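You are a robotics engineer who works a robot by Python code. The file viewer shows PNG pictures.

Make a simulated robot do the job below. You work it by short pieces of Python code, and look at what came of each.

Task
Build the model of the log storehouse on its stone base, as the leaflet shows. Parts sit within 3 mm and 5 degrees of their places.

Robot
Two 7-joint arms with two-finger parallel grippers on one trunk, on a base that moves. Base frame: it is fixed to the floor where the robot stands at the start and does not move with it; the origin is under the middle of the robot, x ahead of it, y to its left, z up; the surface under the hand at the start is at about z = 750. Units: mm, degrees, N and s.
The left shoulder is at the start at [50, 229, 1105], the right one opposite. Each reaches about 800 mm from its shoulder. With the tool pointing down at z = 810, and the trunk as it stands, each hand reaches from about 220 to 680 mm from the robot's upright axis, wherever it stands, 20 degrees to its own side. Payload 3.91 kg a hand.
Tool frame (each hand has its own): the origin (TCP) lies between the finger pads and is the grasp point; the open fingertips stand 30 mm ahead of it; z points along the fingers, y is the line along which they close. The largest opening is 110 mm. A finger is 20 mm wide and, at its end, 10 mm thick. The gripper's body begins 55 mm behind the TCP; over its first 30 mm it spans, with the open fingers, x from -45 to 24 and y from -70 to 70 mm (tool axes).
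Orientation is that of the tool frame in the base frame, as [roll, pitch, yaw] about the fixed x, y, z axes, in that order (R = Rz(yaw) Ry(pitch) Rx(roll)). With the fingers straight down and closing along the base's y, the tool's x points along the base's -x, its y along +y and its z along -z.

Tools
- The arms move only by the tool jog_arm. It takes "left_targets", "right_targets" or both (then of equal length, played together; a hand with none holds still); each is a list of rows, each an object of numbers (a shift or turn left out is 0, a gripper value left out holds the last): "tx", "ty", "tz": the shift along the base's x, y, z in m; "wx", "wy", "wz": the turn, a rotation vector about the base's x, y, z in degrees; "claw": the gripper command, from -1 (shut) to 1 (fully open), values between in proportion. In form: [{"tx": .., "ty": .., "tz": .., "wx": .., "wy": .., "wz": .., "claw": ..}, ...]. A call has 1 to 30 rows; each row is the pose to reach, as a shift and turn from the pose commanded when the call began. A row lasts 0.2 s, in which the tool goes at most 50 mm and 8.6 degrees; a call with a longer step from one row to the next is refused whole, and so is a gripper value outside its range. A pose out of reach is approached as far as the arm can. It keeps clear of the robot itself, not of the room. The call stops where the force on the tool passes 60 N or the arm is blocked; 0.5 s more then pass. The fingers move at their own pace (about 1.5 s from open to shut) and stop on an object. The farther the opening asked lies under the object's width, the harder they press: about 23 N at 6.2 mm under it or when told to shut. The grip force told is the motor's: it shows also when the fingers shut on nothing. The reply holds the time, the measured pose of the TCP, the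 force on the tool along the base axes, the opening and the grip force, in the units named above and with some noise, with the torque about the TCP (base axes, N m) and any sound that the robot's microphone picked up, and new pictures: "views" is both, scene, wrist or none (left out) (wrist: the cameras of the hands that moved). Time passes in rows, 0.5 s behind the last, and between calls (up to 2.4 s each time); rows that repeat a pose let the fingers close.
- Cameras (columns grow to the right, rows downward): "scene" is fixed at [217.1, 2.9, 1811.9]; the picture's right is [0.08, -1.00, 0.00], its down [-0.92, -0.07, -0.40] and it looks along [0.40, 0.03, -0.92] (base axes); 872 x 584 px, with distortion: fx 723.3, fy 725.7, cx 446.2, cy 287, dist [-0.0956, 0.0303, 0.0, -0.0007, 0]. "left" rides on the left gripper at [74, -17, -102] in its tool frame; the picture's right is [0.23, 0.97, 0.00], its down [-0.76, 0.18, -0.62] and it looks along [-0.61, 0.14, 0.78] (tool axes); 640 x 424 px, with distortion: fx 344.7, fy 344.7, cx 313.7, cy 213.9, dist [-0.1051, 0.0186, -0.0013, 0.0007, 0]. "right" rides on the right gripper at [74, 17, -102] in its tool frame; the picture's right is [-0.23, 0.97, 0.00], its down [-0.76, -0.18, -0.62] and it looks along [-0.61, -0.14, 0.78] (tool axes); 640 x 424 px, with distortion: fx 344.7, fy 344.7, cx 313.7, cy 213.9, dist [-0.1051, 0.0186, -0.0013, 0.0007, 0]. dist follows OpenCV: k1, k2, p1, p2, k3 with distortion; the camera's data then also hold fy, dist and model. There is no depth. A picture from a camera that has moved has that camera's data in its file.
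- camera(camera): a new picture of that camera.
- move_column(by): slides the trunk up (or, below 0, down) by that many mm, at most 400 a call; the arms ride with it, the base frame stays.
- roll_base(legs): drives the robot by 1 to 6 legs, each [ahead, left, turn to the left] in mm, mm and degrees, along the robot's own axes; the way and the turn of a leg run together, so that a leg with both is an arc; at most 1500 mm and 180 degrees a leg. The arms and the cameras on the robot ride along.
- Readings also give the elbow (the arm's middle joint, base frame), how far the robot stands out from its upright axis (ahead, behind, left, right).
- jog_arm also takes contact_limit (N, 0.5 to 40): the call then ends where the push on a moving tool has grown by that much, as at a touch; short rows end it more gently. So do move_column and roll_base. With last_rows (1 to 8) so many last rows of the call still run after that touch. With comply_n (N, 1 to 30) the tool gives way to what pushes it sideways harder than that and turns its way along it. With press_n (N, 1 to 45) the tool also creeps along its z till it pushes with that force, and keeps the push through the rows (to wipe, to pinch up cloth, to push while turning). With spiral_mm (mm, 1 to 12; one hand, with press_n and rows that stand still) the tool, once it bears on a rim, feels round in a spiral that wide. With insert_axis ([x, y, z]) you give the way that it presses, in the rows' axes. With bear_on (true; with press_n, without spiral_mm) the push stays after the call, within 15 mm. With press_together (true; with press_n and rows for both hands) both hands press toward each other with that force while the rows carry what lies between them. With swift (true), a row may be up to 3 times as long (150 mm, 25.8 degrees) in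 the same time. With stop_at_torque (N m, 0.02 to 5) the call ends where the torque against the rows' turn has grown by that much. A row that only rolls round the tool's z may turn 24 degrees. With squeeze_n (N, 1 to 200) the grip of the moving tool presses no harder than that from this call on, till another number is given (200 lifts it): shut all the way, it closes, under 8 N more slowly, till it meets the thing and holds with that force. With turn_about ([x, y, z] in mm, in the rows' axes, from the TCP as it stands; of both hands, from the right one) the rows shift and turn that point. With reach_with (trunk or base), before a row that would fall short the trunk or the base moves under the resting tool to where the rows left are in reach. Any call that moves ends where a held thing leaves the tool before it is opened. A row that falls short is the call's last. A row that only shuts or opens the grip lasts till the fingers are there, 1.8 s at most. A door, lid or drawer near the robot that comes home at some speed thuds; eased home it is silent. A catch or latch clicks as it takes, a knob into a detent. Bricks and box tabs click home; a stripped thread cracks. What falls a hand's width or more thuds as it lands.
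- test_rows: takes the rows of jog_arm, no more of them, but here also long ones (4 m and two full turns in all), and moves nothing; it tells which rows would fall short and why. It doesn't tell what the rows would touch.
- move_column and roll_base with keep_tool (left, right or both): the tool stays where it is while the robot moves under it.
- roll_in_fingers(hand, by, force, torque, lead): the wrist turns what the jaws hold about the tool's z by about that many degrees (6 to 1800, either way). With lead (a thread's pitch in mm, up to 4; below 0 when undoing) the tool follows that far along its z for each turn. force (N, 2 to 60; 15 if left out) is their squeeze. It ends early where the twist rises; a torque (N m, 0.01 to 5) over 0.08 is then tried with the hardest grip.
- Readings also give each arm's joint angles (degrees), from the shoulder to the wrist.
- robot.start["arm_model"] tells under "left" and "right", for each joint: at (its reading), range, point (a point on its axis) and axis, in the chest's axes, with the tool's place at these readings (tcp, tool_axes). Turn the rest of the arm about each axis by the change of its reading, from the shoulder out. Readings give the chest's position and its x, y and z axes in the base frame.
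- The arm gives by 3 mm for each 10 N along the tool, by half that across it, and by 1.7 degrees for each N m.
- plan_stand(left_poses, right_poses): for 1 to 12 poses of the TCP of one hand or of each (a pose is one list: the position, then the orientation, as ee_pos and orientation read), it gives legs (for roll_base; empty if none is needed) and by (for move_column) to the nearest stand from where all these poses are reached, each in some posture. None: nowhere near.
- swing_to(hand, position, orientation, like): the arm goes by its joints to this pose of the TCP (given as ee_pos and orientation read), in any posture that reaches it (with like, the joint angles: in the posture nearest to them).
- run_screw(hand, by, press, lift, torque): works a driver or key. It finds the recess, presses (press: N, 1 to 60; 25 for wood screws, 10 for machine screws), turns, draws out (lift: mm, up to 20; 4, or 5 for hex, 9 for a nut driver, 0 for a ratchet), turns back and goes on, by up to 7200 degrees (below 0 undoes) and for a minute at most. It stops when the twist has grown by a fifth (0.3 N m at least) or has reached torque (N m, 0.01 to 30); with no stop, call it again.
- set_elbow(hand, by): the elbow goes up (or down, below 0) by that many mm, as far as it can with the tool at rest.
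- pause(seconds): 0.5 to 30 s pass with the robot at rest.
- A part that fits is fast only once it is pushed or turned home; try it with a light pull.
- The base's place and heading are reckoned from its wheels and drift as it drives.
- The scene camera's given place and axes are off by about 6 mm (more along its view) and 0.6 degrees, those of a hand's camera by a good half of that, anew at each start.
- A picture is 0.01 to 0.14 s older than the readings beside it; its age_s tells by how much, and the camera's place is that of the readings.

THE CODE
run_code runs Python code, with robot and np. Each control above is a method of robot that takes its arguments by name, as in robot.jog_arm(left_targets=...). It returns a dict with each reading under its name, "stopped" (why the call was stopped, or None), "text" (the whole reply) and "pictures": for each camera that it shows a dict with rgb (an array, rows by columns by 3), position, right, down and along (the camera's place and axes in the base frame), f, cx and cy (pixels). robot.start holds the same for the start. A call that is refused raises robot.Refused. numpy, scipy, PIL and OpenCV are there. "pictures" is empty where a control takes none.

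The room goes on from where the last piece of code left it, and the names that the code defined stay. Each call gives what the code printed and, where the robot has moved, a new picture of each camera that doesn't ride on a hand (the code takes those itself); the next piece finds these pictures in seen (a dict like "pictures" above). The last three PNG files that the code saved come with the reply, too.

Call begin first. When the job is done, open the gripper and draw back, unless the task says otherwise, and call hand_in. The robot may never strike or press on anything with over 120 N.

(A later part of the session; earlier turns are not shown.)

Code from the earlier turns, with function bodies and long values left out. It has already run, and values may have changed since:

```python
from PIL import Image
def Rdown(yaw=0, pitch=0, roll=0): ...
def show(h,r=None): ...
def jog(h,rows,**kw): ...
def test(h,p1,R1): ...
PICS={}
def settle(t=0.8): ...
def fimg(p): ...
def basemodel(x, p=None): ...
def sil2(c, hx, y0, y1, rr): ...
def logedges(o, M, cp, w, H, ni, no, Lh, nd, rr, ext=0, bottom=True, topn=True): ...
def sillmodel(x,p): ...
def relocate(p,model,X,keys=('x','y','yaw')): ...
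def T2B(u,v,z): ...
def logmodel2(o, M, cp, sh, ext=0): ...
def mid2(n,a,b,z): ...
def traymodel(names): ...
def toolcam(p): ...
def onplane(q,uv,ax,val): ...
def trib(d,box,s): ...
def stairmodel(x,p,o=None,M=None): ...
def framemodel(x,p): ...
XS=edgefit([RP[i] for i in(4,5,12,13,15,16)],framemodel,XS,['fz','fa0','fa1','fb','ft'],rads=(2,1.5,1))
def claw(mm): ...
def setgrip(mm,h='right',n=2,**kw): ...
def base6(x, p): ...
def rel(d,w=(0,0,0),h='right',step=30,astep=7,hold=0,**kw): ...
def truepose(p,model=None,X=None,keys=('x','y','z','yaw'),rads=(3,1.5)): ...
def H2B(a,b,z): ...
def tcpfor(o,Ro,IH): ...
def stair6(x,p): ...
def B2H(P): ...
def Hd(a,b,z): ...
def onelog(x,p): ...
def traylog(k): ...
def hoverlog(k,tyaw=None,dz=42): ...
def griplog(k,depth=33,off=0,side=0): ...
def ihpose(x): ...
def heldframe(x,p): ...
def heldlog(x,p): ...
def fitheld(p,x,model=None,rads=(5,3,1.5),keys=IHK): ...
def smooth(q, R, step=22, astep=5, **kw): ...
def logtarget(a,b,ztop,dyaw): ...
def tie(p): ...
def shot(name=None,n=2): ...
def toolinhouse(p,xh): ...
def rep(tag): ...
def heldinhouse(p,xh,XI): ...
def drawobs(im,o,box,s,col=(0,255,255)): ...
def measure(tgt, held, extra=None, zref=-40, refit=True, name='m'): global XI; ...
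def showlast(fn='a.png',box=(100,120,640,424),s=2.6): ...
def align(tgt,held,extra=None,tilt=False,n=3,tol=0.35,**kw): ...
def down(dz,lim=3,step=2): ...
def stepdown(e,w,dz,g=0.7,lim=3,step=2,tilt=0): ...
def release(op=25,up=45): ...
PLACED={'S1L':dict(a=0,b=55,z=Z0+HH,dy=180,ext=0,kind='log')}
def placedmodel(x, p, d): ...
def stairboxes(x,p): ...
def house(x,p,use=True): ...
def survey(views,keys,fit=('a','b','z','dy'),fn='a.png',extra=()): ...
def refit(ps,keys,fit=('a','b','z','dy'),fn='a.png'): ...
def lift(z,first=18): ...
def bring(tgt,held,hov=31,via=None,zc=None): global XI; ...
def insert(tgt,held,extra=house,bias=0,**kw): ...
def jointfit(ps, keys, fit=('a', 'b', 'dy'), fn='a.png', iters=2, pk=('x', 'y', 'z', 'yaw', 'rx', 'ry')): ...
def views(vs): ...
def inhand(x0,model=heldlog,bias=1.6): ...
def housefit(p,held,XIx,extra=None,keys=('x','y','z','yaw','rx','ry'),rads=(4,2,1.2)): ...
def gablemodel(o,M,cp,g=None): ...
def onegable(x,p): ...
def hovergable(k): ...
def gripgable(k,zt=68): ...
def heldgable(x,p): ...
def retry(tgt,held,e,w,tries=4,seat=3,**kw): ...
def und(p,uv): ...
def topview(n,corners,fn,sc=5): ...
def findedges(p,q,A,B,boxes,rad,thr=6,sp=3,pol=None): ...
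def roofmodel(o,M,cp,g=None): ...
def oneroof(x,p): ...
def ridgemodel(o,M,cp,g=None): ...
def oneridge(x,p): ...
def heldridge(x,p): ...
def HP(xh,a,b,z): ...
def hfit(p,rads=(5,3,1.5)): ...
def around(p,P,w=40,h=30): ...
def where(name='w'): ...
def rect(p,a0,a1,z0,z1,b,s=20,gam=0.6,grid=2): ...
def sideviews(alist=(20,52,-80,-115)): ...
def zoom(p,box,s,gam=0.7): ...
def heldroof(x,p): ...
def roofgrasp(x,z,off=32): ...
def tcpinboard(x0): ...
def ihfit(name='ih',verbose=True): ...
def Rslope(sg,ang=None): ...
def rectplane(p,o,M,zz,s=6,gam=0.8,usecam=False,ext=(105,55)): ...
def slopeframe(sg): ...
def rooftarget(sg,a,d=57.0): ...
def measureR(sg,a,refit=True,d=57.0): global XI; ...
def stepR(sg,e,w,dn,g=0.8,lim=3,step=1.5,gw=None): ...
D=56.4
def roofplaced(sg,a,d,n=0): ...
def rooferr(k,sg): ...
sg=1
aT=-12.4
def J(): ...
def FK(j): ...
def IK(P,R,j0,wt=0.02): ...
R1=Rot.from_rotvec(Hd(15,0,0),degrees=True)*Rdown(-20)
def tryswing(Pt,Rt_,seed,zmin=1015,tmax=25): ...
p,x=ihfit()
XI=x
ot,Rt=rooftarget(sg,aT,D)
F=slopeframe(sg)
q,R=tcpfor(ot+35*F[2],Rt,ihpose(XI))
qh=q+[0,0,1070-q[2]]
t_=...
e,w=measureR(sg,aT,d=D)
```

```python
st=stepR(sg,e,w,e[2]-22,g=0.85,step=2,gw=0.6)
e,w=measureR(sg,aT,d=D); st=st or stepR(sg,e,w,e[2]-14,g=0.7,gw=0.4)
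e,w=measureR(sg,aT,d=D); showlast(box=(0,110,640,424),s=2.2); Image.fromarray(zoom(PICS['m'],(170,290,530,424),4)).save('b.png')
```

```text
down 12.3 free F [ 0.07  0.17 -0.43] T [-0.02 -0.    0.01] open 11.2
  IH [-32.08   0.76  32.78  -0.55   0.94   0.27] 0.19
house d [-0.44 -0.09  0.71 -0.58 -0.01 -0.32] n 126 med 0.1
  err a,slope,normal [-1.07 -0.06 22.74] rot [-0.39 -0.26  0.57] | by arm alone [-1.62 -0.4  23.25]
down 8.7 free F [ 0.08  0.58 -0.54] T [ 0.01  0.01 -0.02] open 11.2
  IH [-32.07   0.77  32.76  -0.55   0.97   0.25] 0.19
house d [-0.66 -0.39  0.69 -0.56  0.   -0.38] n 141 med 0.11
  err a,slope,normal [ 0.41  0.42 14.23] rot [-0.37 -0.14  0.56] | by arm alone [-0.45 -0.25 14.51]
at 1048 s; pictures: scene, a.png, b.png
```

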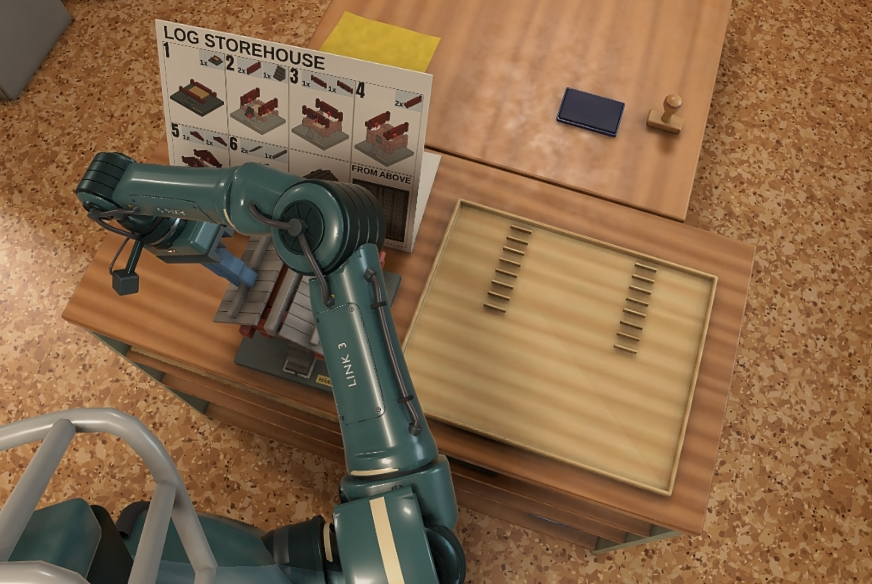

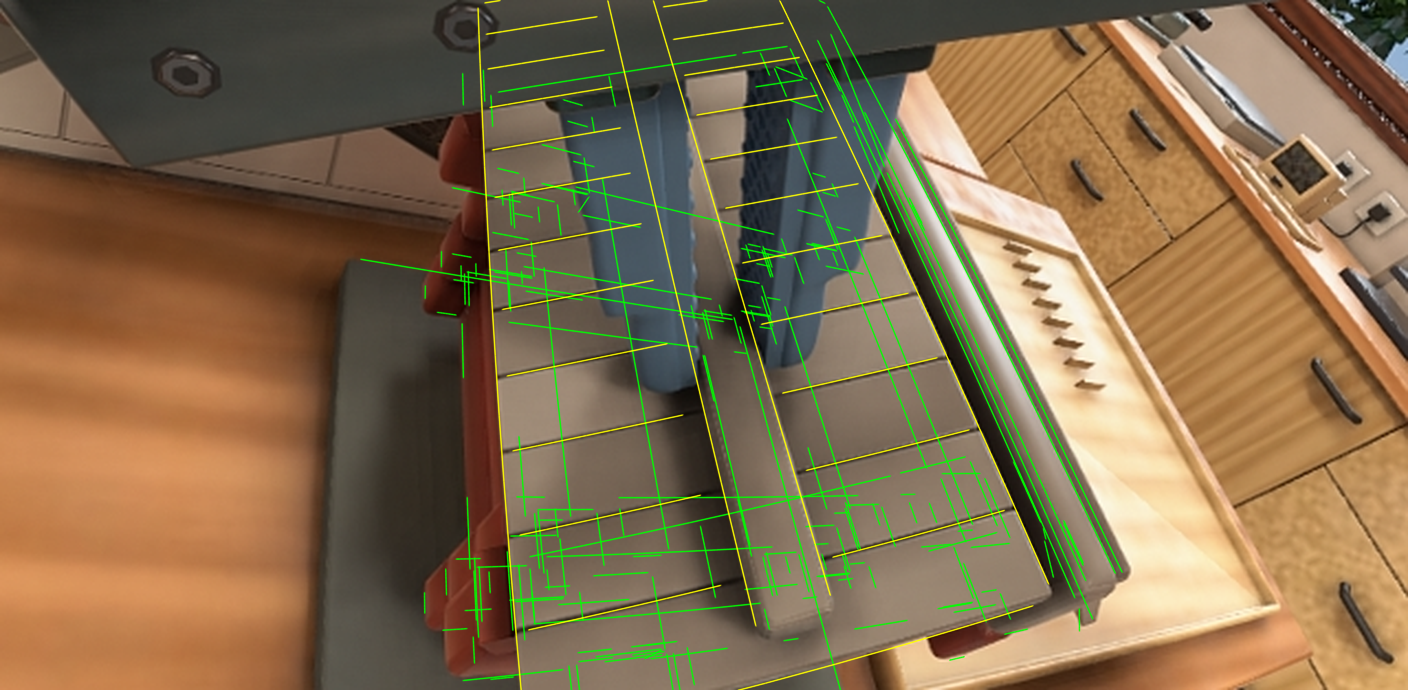

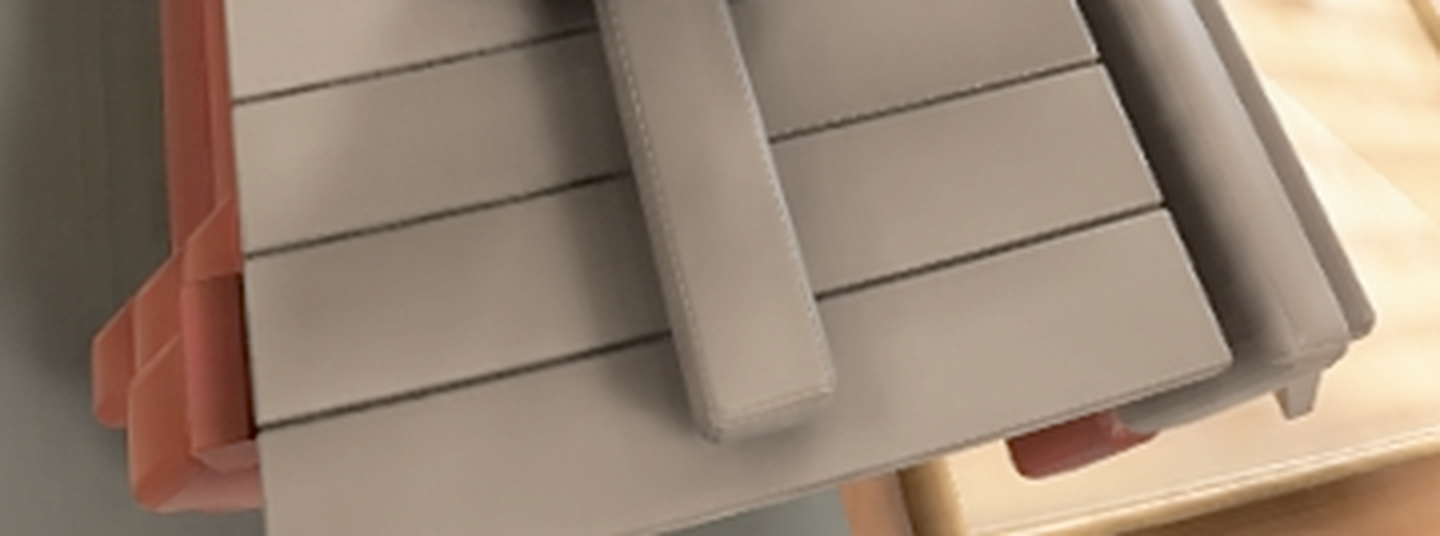

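```python
st=stepR(sg,e+[0,0.6,0],w*[0.5,0.5,1],8,g=0.7,step=1.2,lim=2.5)
e,w=measureR(sg,aT,d=D)
if not st and np.abs(e[:2]).max()<1.8:
    st=stepR(sg,e,w,e[2]+4,g=0.6,step=0.9,lim=2.5,gw=0.3); e,w=measureR(sg,aT,d=D)
showlast(box=(0,110,640,424),s=2.2); Image.fromarray(zoom(PICS['m'],(170,290,530,424),4)).save('b.png')
```

```text
down 8 free F [-0.17  0.42 -0.5 ] T [-0.01  0.01 -0.02] open 11.2
  IH [-32.06   0.76  32.75  -0.56   0.96   0.26] 0.19
house d [-0.77 -0.12  0.47 -0.42 -0.01 -0.36] n 150 med 0.1
  err a,slope,normal [-1.36 -0.91  5.47] rot [-0.26 -0.24 -0.12] | by arm alone [-2.48 -1.27  5.69]
down 9.5 STOP stopped in row 7 (right hand): the force on the to F [-0.13  0.14  0.24] T [-0.02  0.07 -0.01] open 11.2
  IH [-32.02   0.69  32.82  -0.47   0.99   0.15] 0.26
house d [-0.45  1.11  1.63 -0.25  0.02 -0.14] n 136 med 0.17
  err a,slope,normal [-1.01 -0.06  0.72] rot [-0.34 -0.22 -0.29] | by arm alone [-1.77 -0.12  2.62]
at 1054 s; pictures: scene, a.png, b.png
```

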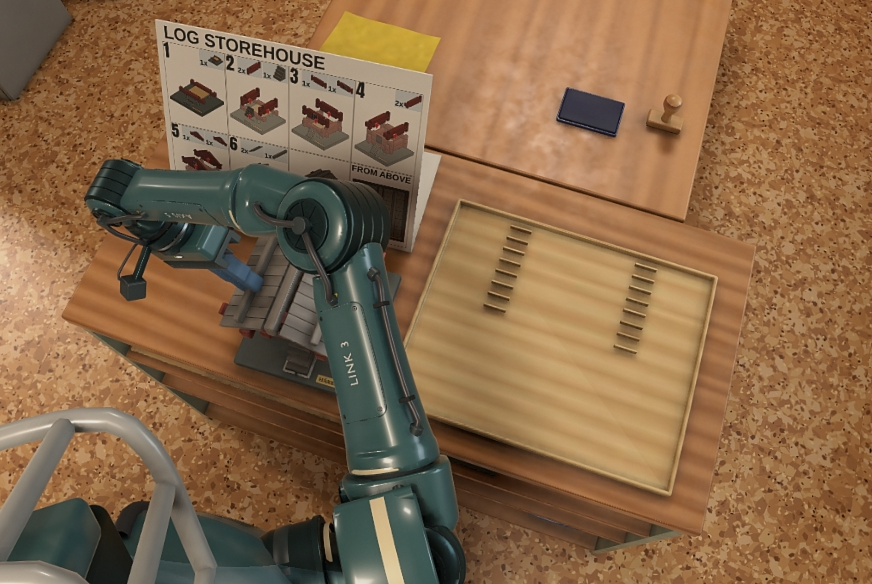

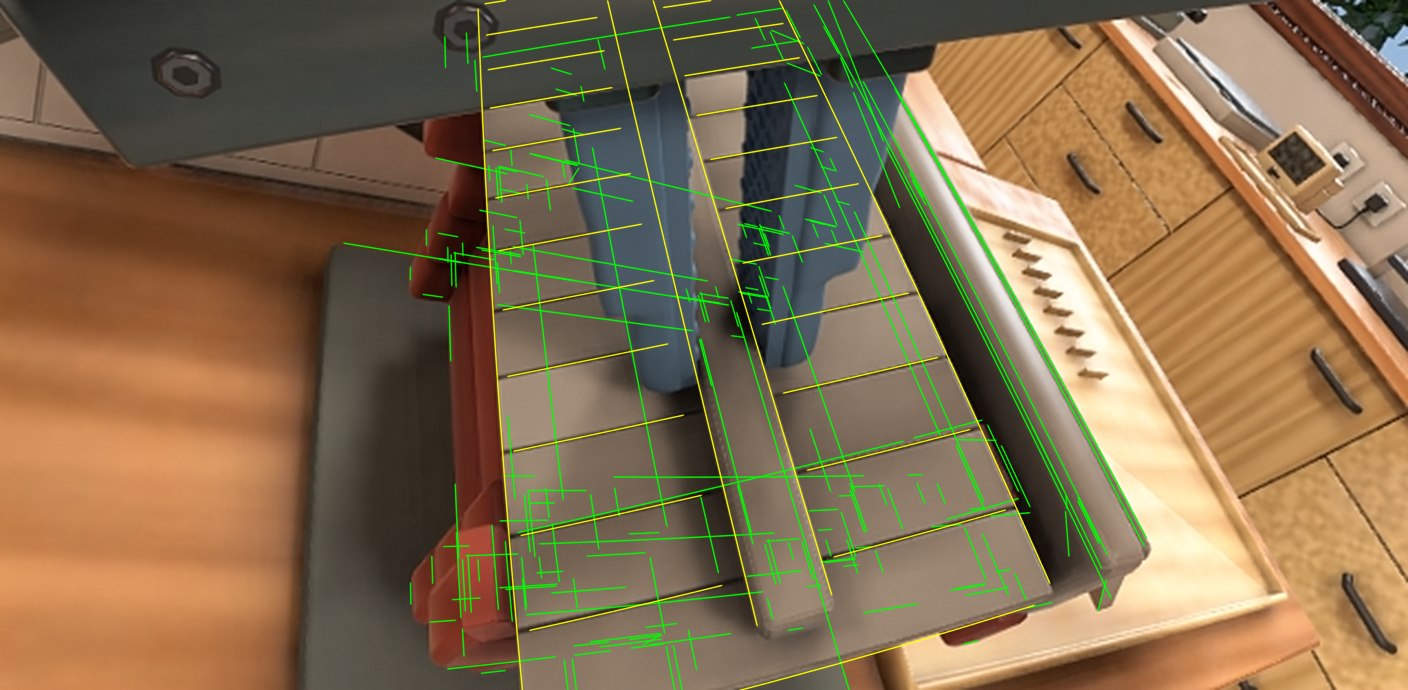

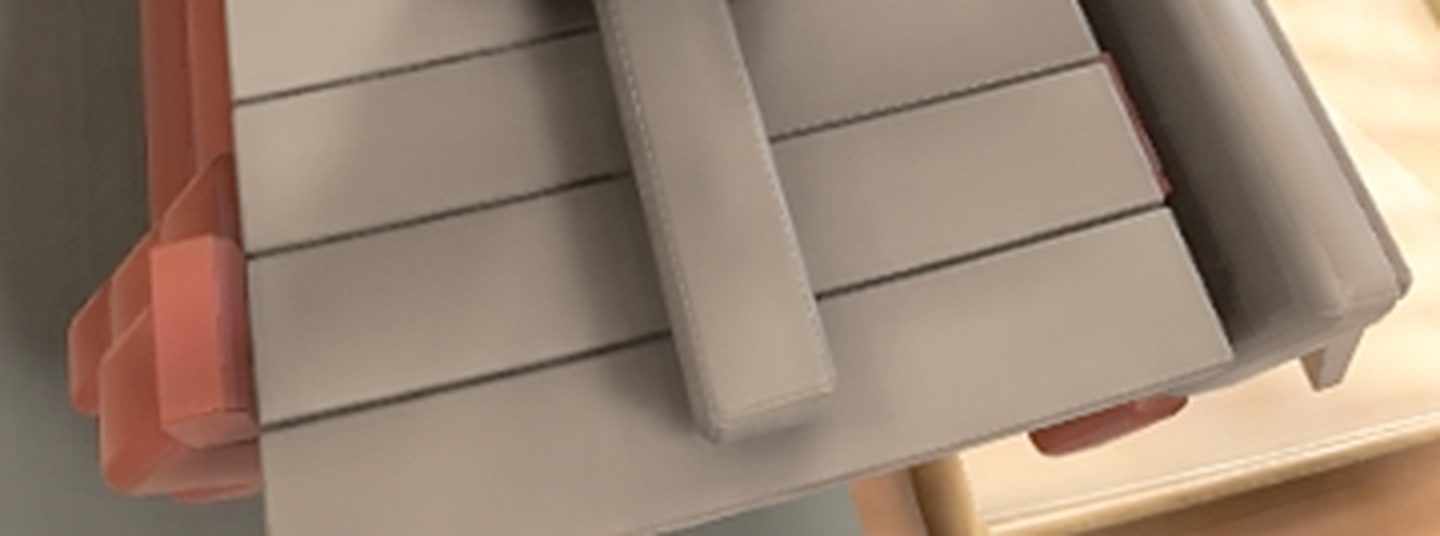

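```python
F=slopeframe(sg)
setgrip(16,n=3); setgrip(24,n=2); settle(0.5)
r=rel(45*F[2],step=6,contact_limit=3); print(r['stopped']); settle(); p=shot('r2')
PLACED['RL']=roofplaced(sg,-12.8,56.5,0.6)
smooth(H2B(-60,70,1060),Rdown(XS['yaw']),step=20,astep=5); setgrip(100)
ps=[p]+views([(0,0,-70,-15,1060),(0,30,-160,-20,985),(0,35,-190,-20,940)])
smooth(H2B(-150,0,1060),Rdown(XS['yaw']),step=22,astep=6)
ps+=views([(-90,0,-25,70,1060),(-90,25,-25,170,985)]); J()
qs=jointfit(ps,['RL','RR'],fit=('a','b','z','dy','rx','ry'),fn='c.png'); rooferr('RR',-1); rooferr('RL',1)
Image.fromarray(zoom(ps[3],(120,130,520,424),3.4,gam=0.8)).save('b.png'); Image.fromarray(zoom(ps[5],(120,130,520,424),3.4,gam=0.8)).save('a.png')
```

```text
None
joints [106.9, -14.7, -129.0, 35.4, -51.7, 105.2, -16.6] elbow [475.1, 219.1, 1191.1] tcp [619.3, 393.9, 985.2]
RL {'a': -12.0, 'b': 50.94, 'z': 922.34, 'dy': 180.45, 'rx': 32.63, 'ry': 0.58}
n [236, 215, 192, 29, 371, 287] med [0.47, 0.48, 0.31, 0.42, 0.2, 0.37]
RR {'a': -11.77, 'b': -49.64, 'z': 921.82, 'dy': 179.92, 'rx': -32.83, 'ry': -0.02}
n [4, 309, 207, 92, 124, 0] med [0.56, 0.17, 0.2, 0.12, 0.18, None]
view [-1.27 -0.12  0.13 -0.07 -0.11 -0.4 ] 0.27
view [ 0.79 -0.68  0.24 -0.23 -0.61 -0.52] 0.25
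view [-0.43 -1.19 -0.37 -0.75 -0.08  0.44] 0.33
view [ 0.44 -2.12  1.31 -0.25  0.1   0.11] 0.14
view [-3.02  1.53  1.14 -0.55  0.25  0.69] 0.23
view [-0.53  1.87  1.36  0.06 -0.05  0.  ] 0.35
RR err a,slope,normal [0.73 0.59 0.62] rot [-0.33  0.03 -0.08]
RL err a,slope,normal [0.5  0.04 0.89] rot [ 0.53 -0.73  0.06]
at 1079 s; pictures: scene, c.png, b.png, a.png
```

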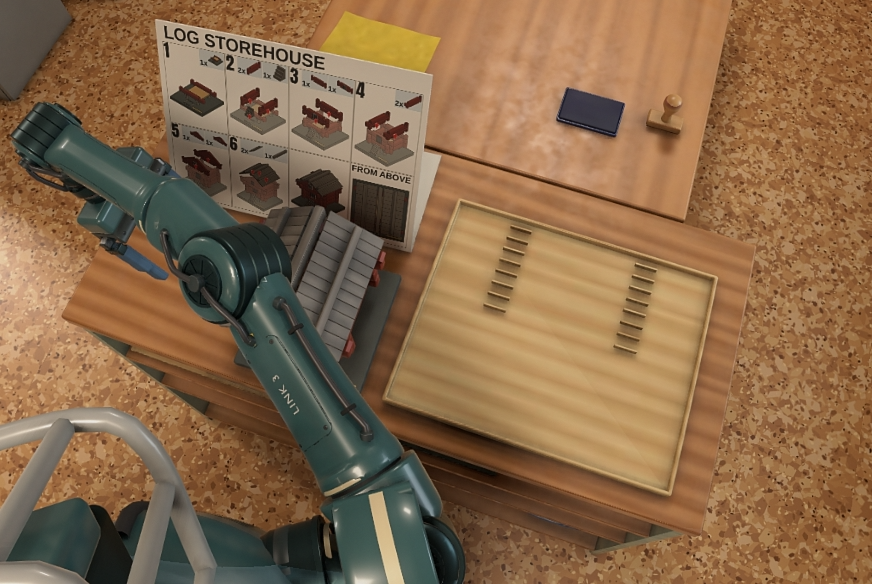

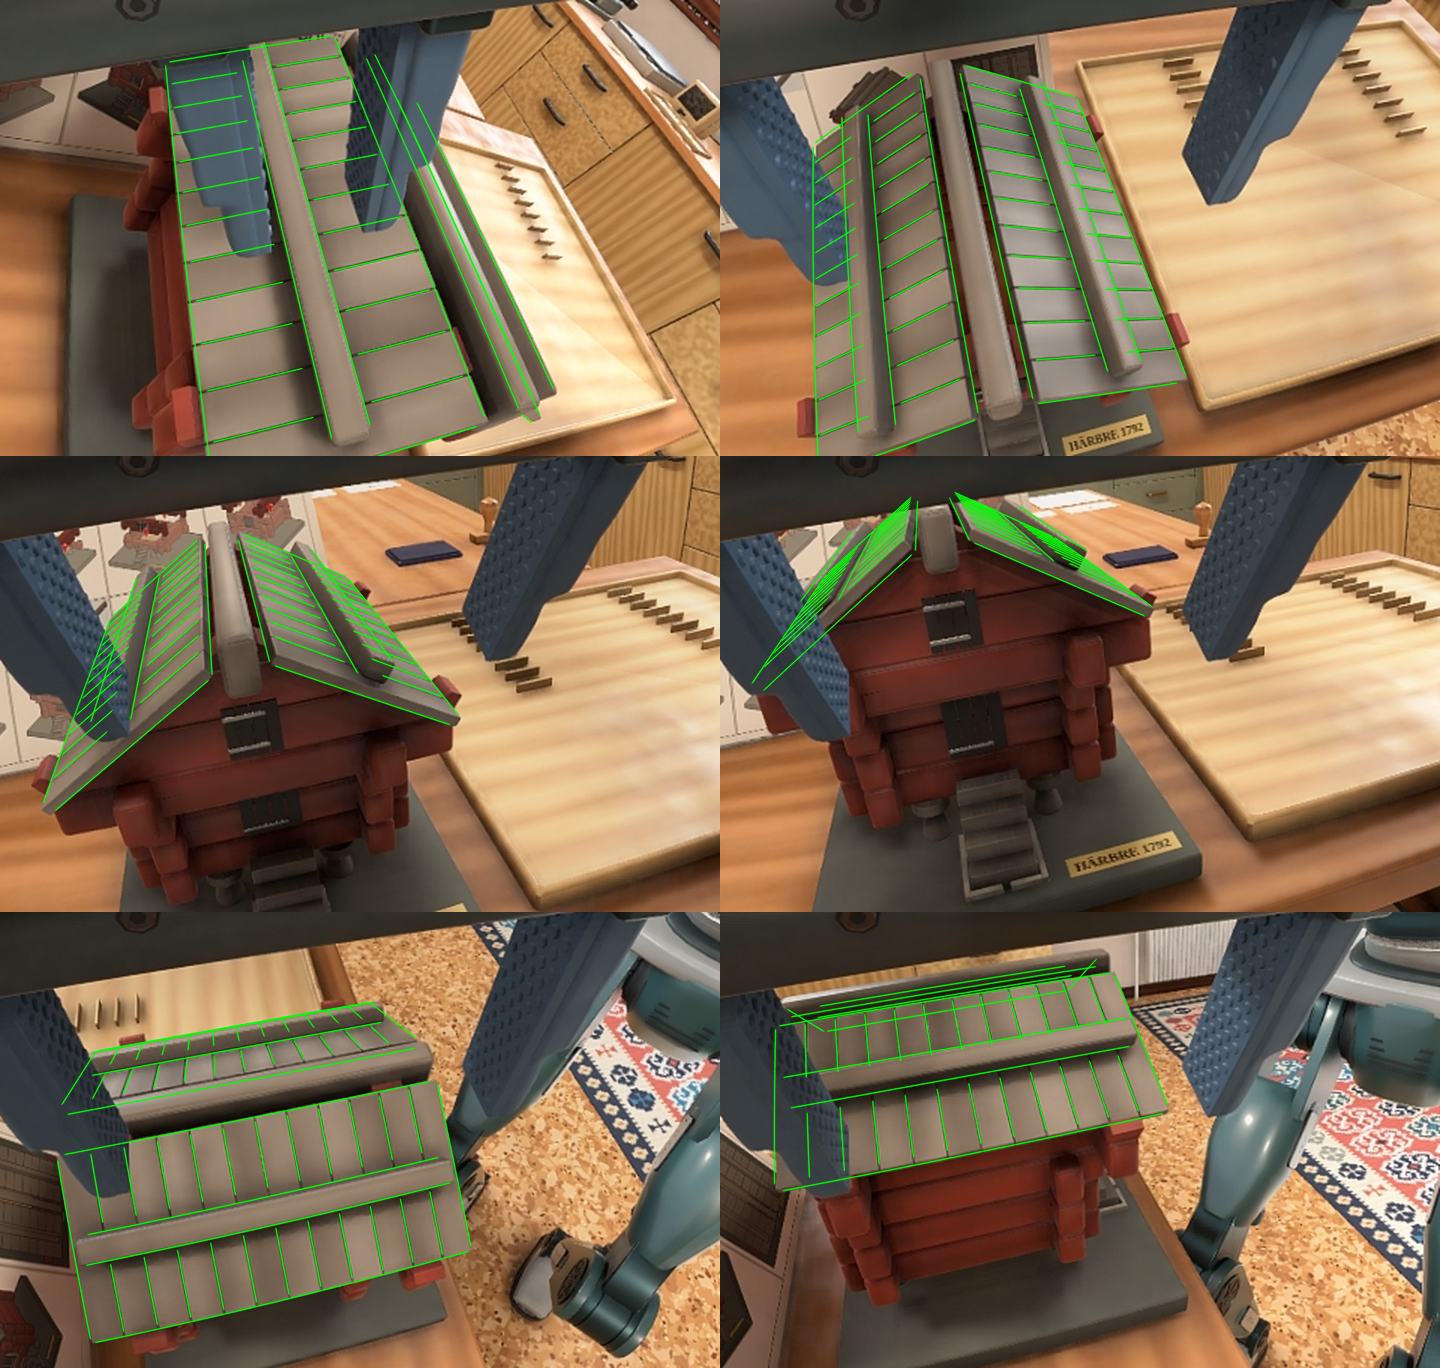

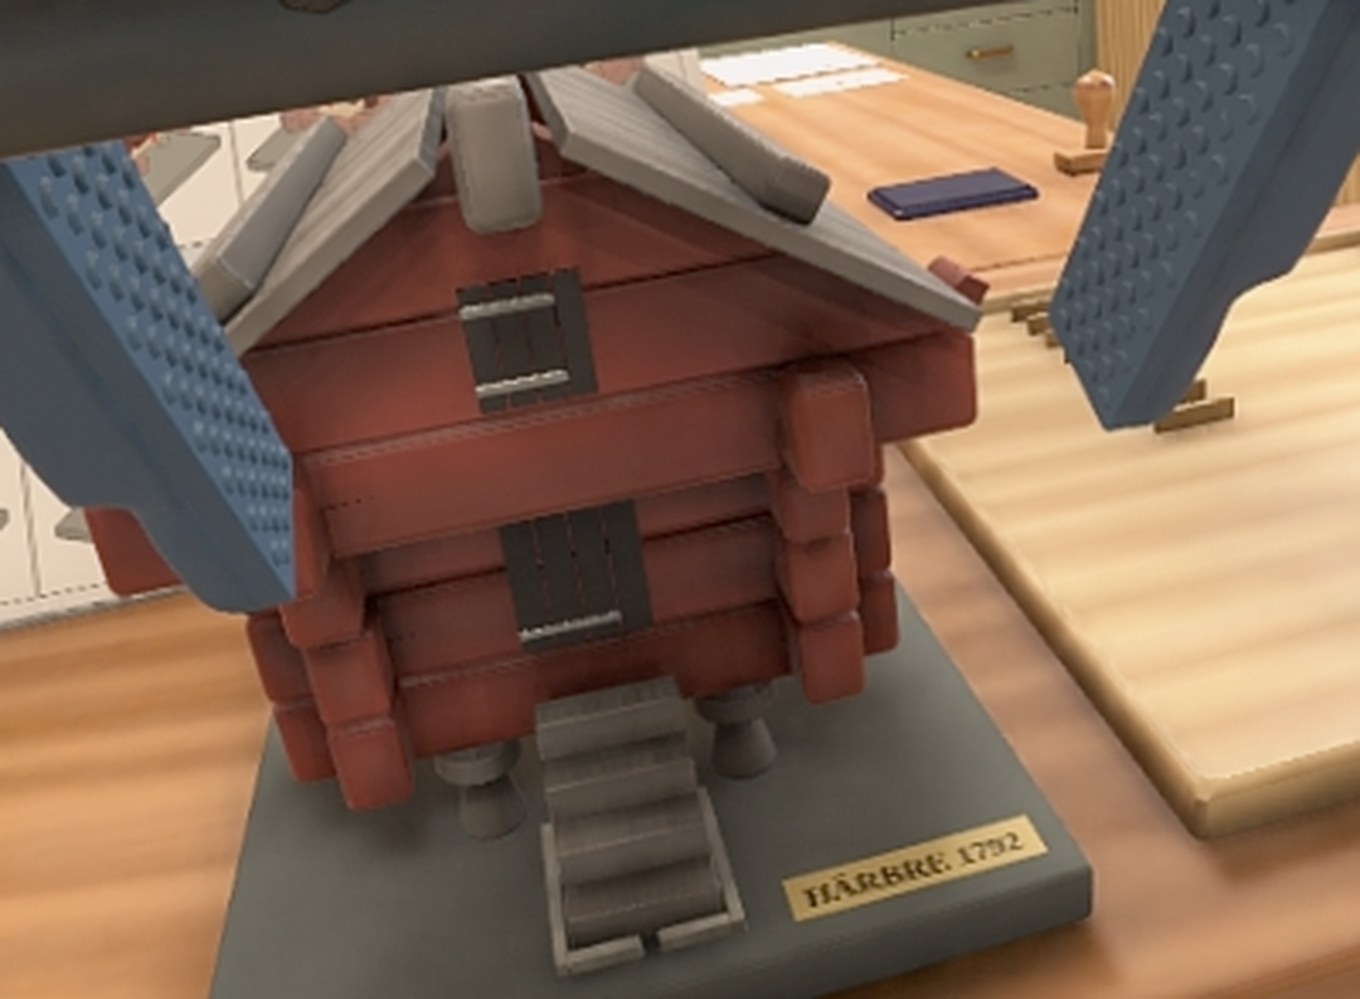

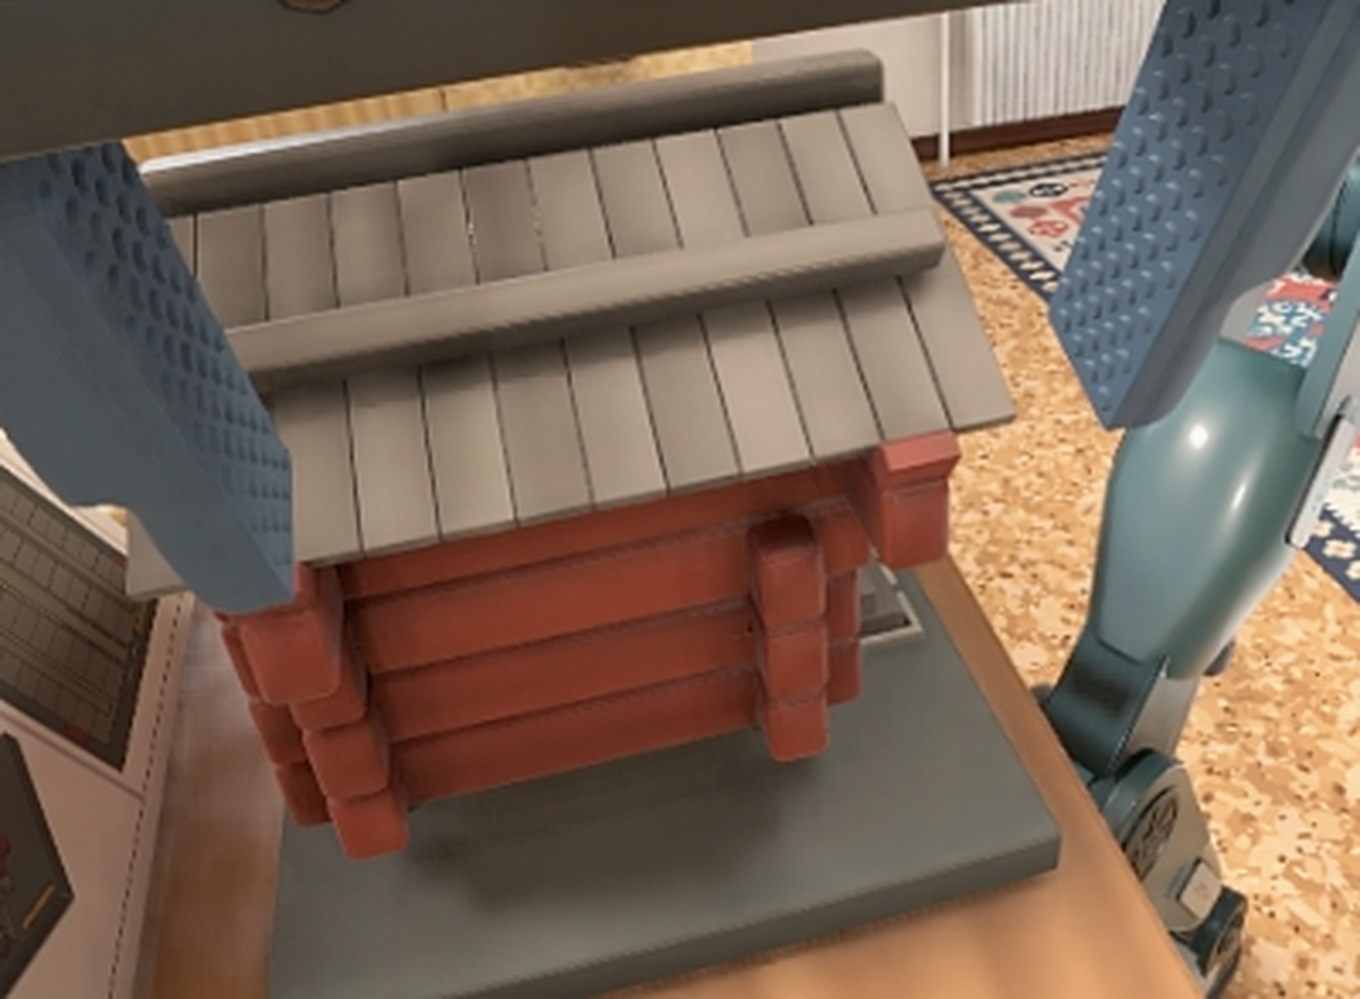

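```python
smooth(H2B(-25,150,1060),Rdown(XS['yaw']-90,0),step=20,astep=6)
smooth(H2B(-40,0,1075),Rdown(XS['yaw'],0),step=30,astep=8)
smooth(H2B(30,-10,1040),Rdown(XS['yaw'],20),step=20,astep=5); pz=shot('leaf',n=3)
Image.fromarray(zoom(pz,(60,130,460,424),3.5,gam=0.7)).save('a.png')
smooth(H2B(-60,-20,1075),Rdown(XS['yaw'],0),step=20,astep=5)
smooth(H2B(-110,-130,1030),Rdown(XS['yaw']+25,15),step=20,astep=5); pq=shot('fin',n=3); J()
Image.fromarray(zoom(pq,(60,130,500,424),3.2,gam=0.8)).save('b.png')
qs=jointfit(ps+[pq],['RL'],fit=('a','b','z','dy','rx','ry'),fn='c.png',iters=3); rooferr('RL',1)
qs=jointfit(ps+[pq],['RD'],fit=('a','b','z','dy','ry'),fn='c.png',iters=2)
import os; os.remove('c.png')
```

```text
joints [131.6, 65.1, -106.4, 143.8, -76.5, 88.0, -94.0] elbow [440.6, -186.2, 1210.5] tcp [472.3, 124.6, 1030.8]
RL {'a': -12.16, 'b': 50.5, 'z': 922.52, 'dy': 180.11, 'rx': 32.56, 'ry': 0.03}
n [216, 250, 190, 55, 373, 290, 60] med [0.22, 0.21, 0.21, 0.38, 0.18, 0.17, 0.17]
view [-0.63 -0.19  0.47  0.15 -0.26 -0.58] 0.23
view [ 0.76 -0.7   0.19 -0.26 -0.59 -0.5 ] 0.23
view [ 0.   -1.1   0.12 -0.36 -0.13 -0.03] 0.27
view [ 0.07 -1.92  1.7  -0.33 -0.05  0.08] 0.23
view [-1.72  1.53  1.61 -0.3   0.13  0.31] 0.17
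view [-0.74  2.    0.55 -0.35  0.53  0.  ] 0.21
view [-0.16 -2.01  0.53 -0.39 -0.39 -0.07] 0.23
RL err a,slope,normal [ 0.34 -0.42  0.8 ] rot [ 0.61 -0.08  0.08]
RD {'a': -12.6, 'b': 1.11, 'z': 955.3, 'dy': 179.98, 'ry': -0.05}
n [58, 149, 56, 4, 45, 1, 19] med [0.05, 0.7, 0.38, 0.27, 0.09, 0.13, 0.72]
view [-2.03  0.35  1.45 -0.27 -0.64 -0.27] 0.23
view [ 0.77 -0.67  0.21 -0.25 -0.55 -0.51] 0.22
view [ 0.05 -1.07  0.16 -0.33 -0.12 -0.05] 0.25
view [ 0.05 -1.9   1.72 -0.33 -0.05  0.07] 0.22
view [-1.6   1.61  1.72 -0.26  0.16  0.28] 0.17
view [-0.73  2.12  0.5  -0.39  0.6  -0.  ] 0.19
view [-0.09 -2.01  0.48 -0.4  -0.38 -0.08] 0.22
at 1094 s; pictures: scene, a.png, b.png
```

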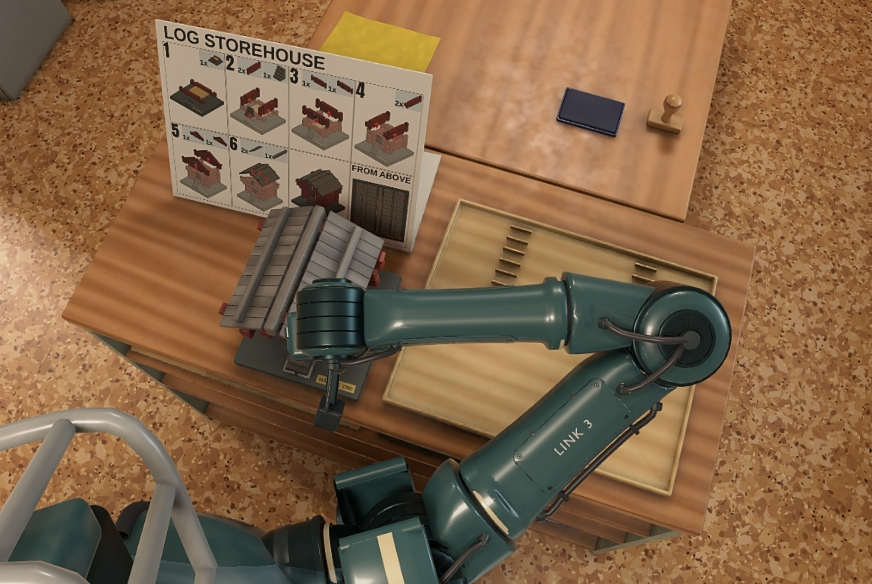

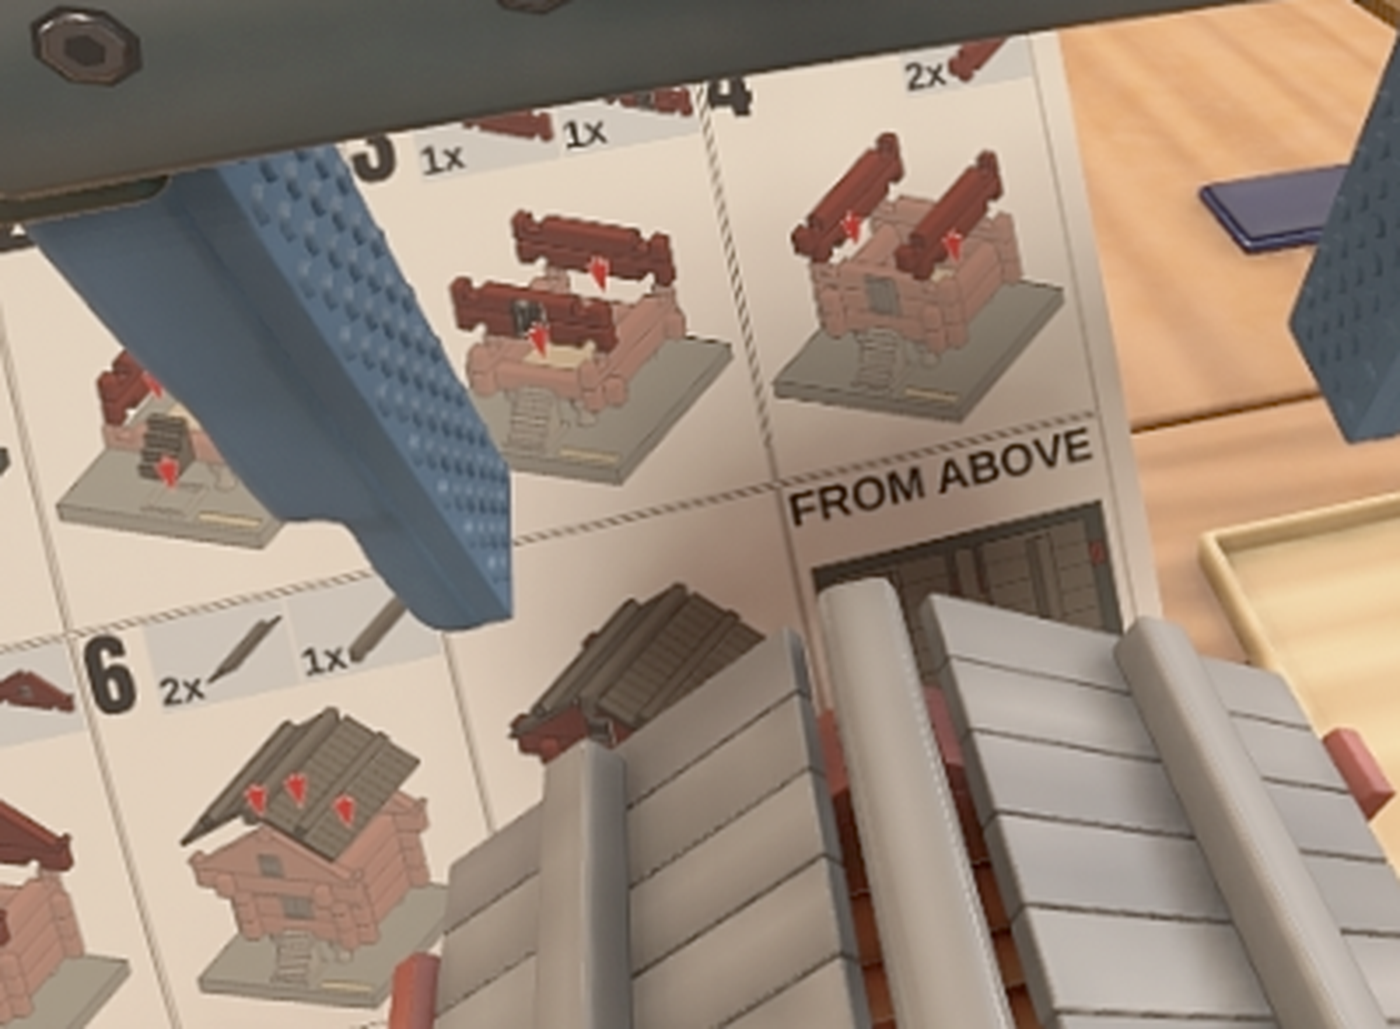

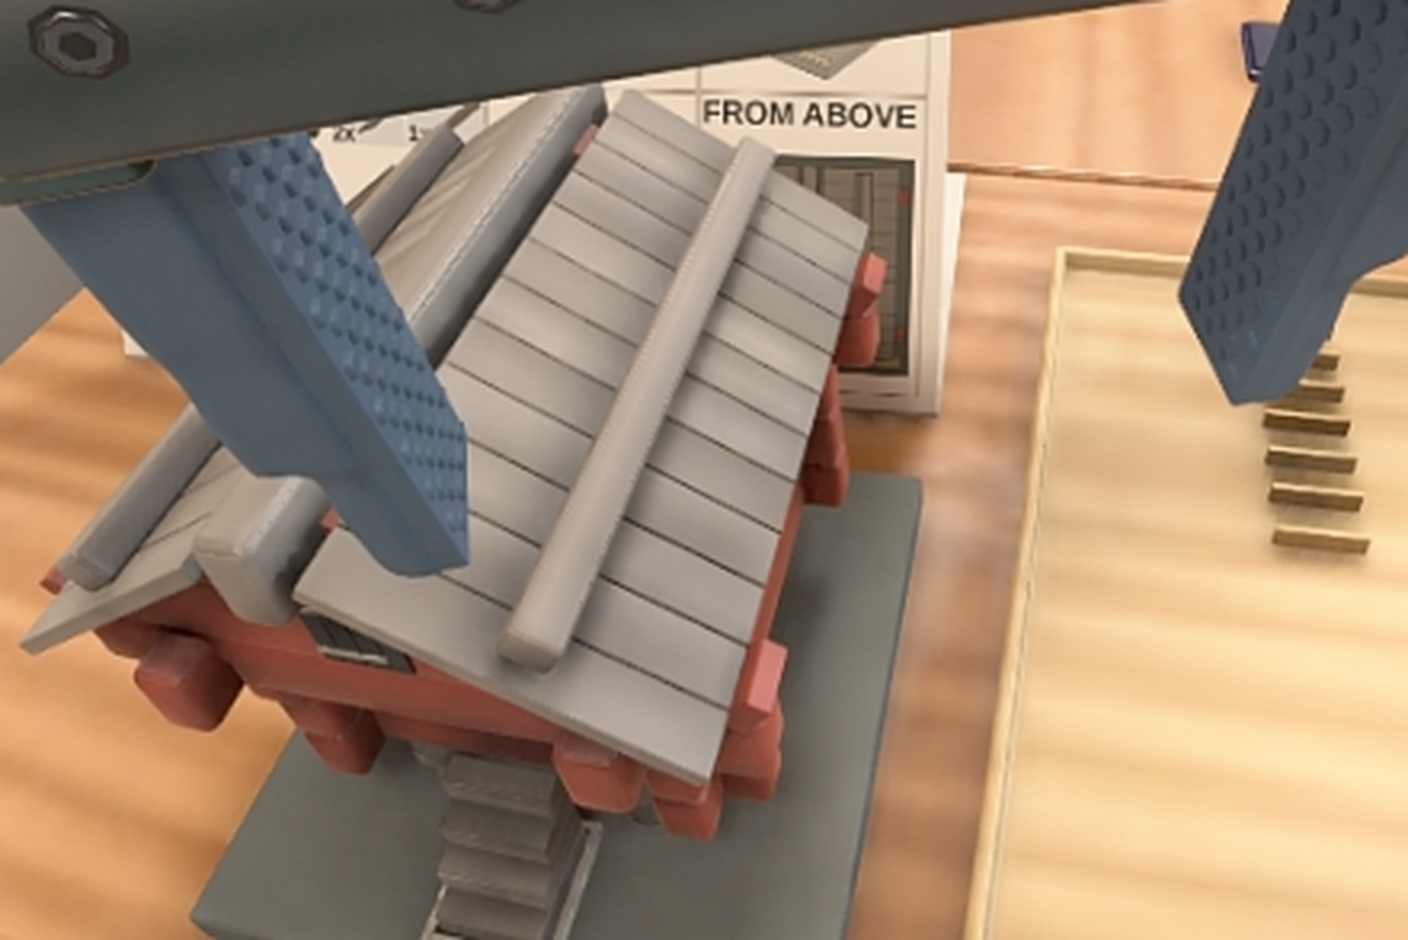

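```python
q=np.array([500,-70,1060.]); R=Rdown(-20,0); print(test('right',q,R)[:150]); smooth(q,R,step=22,astep=6); jog('right',[{'claw':1.0}]*3); robot.pause(seconds=3); settle(); show('right'); show('left')
ps_=robot.camera(camera='scene')['pictures']['scene']; im=Image.fromarray(ps_['rgb']).crop((140,150,460,420)); im.resize((1280,1080),Image.LANCZOS).save('a.png')
```

```text
every row is in reach
right pos [498.3, -69.7, 1060.5] ori [-179.9, 0.2, 159.9] F [-0.9, -0.4, 0.2] T [0.0, 0.02, 0.0] open 110.1 grip 0.1 stop None t 1102.6
left pos [253.0, 652.9, 1030.1] ori [-179.7, 0.2, -160.4] F [0.4, 0.1, -0.2] T [0.01, 0.04, -0.01] open 110.2 grip 0.1 stop None t 1102.6
at 1103 s; pictures: scene, a.png
```

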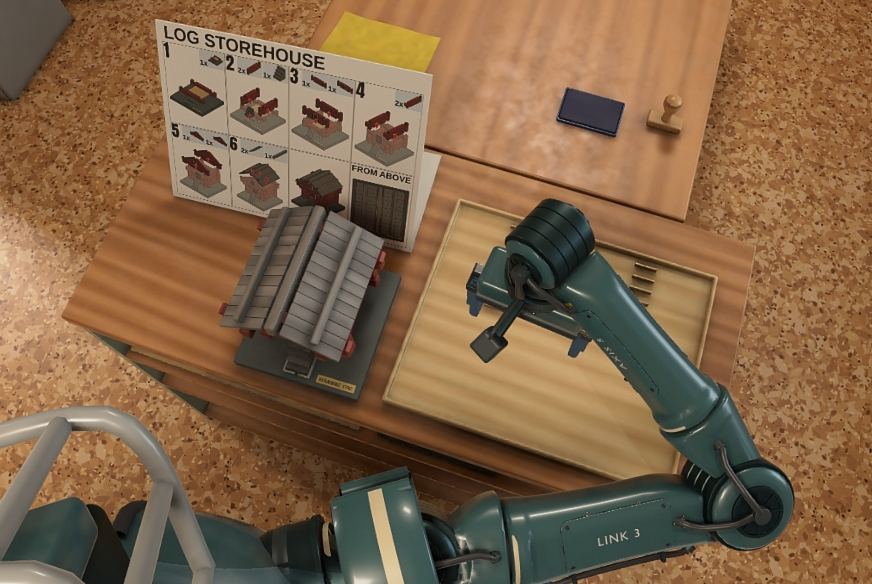

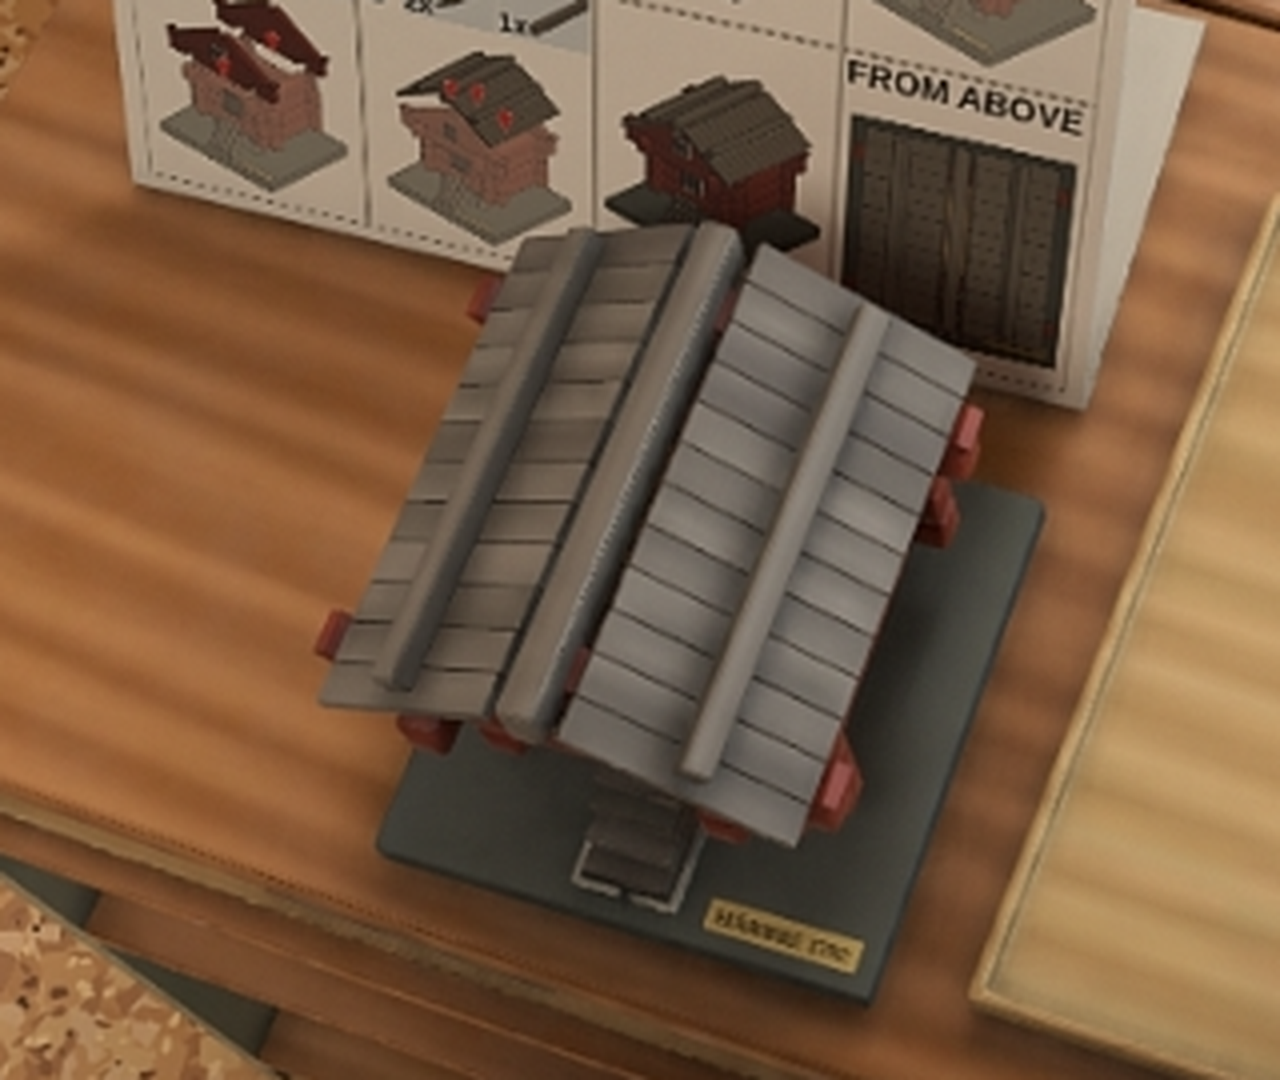

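Request:
hand_in()

```text
Handed in.
```

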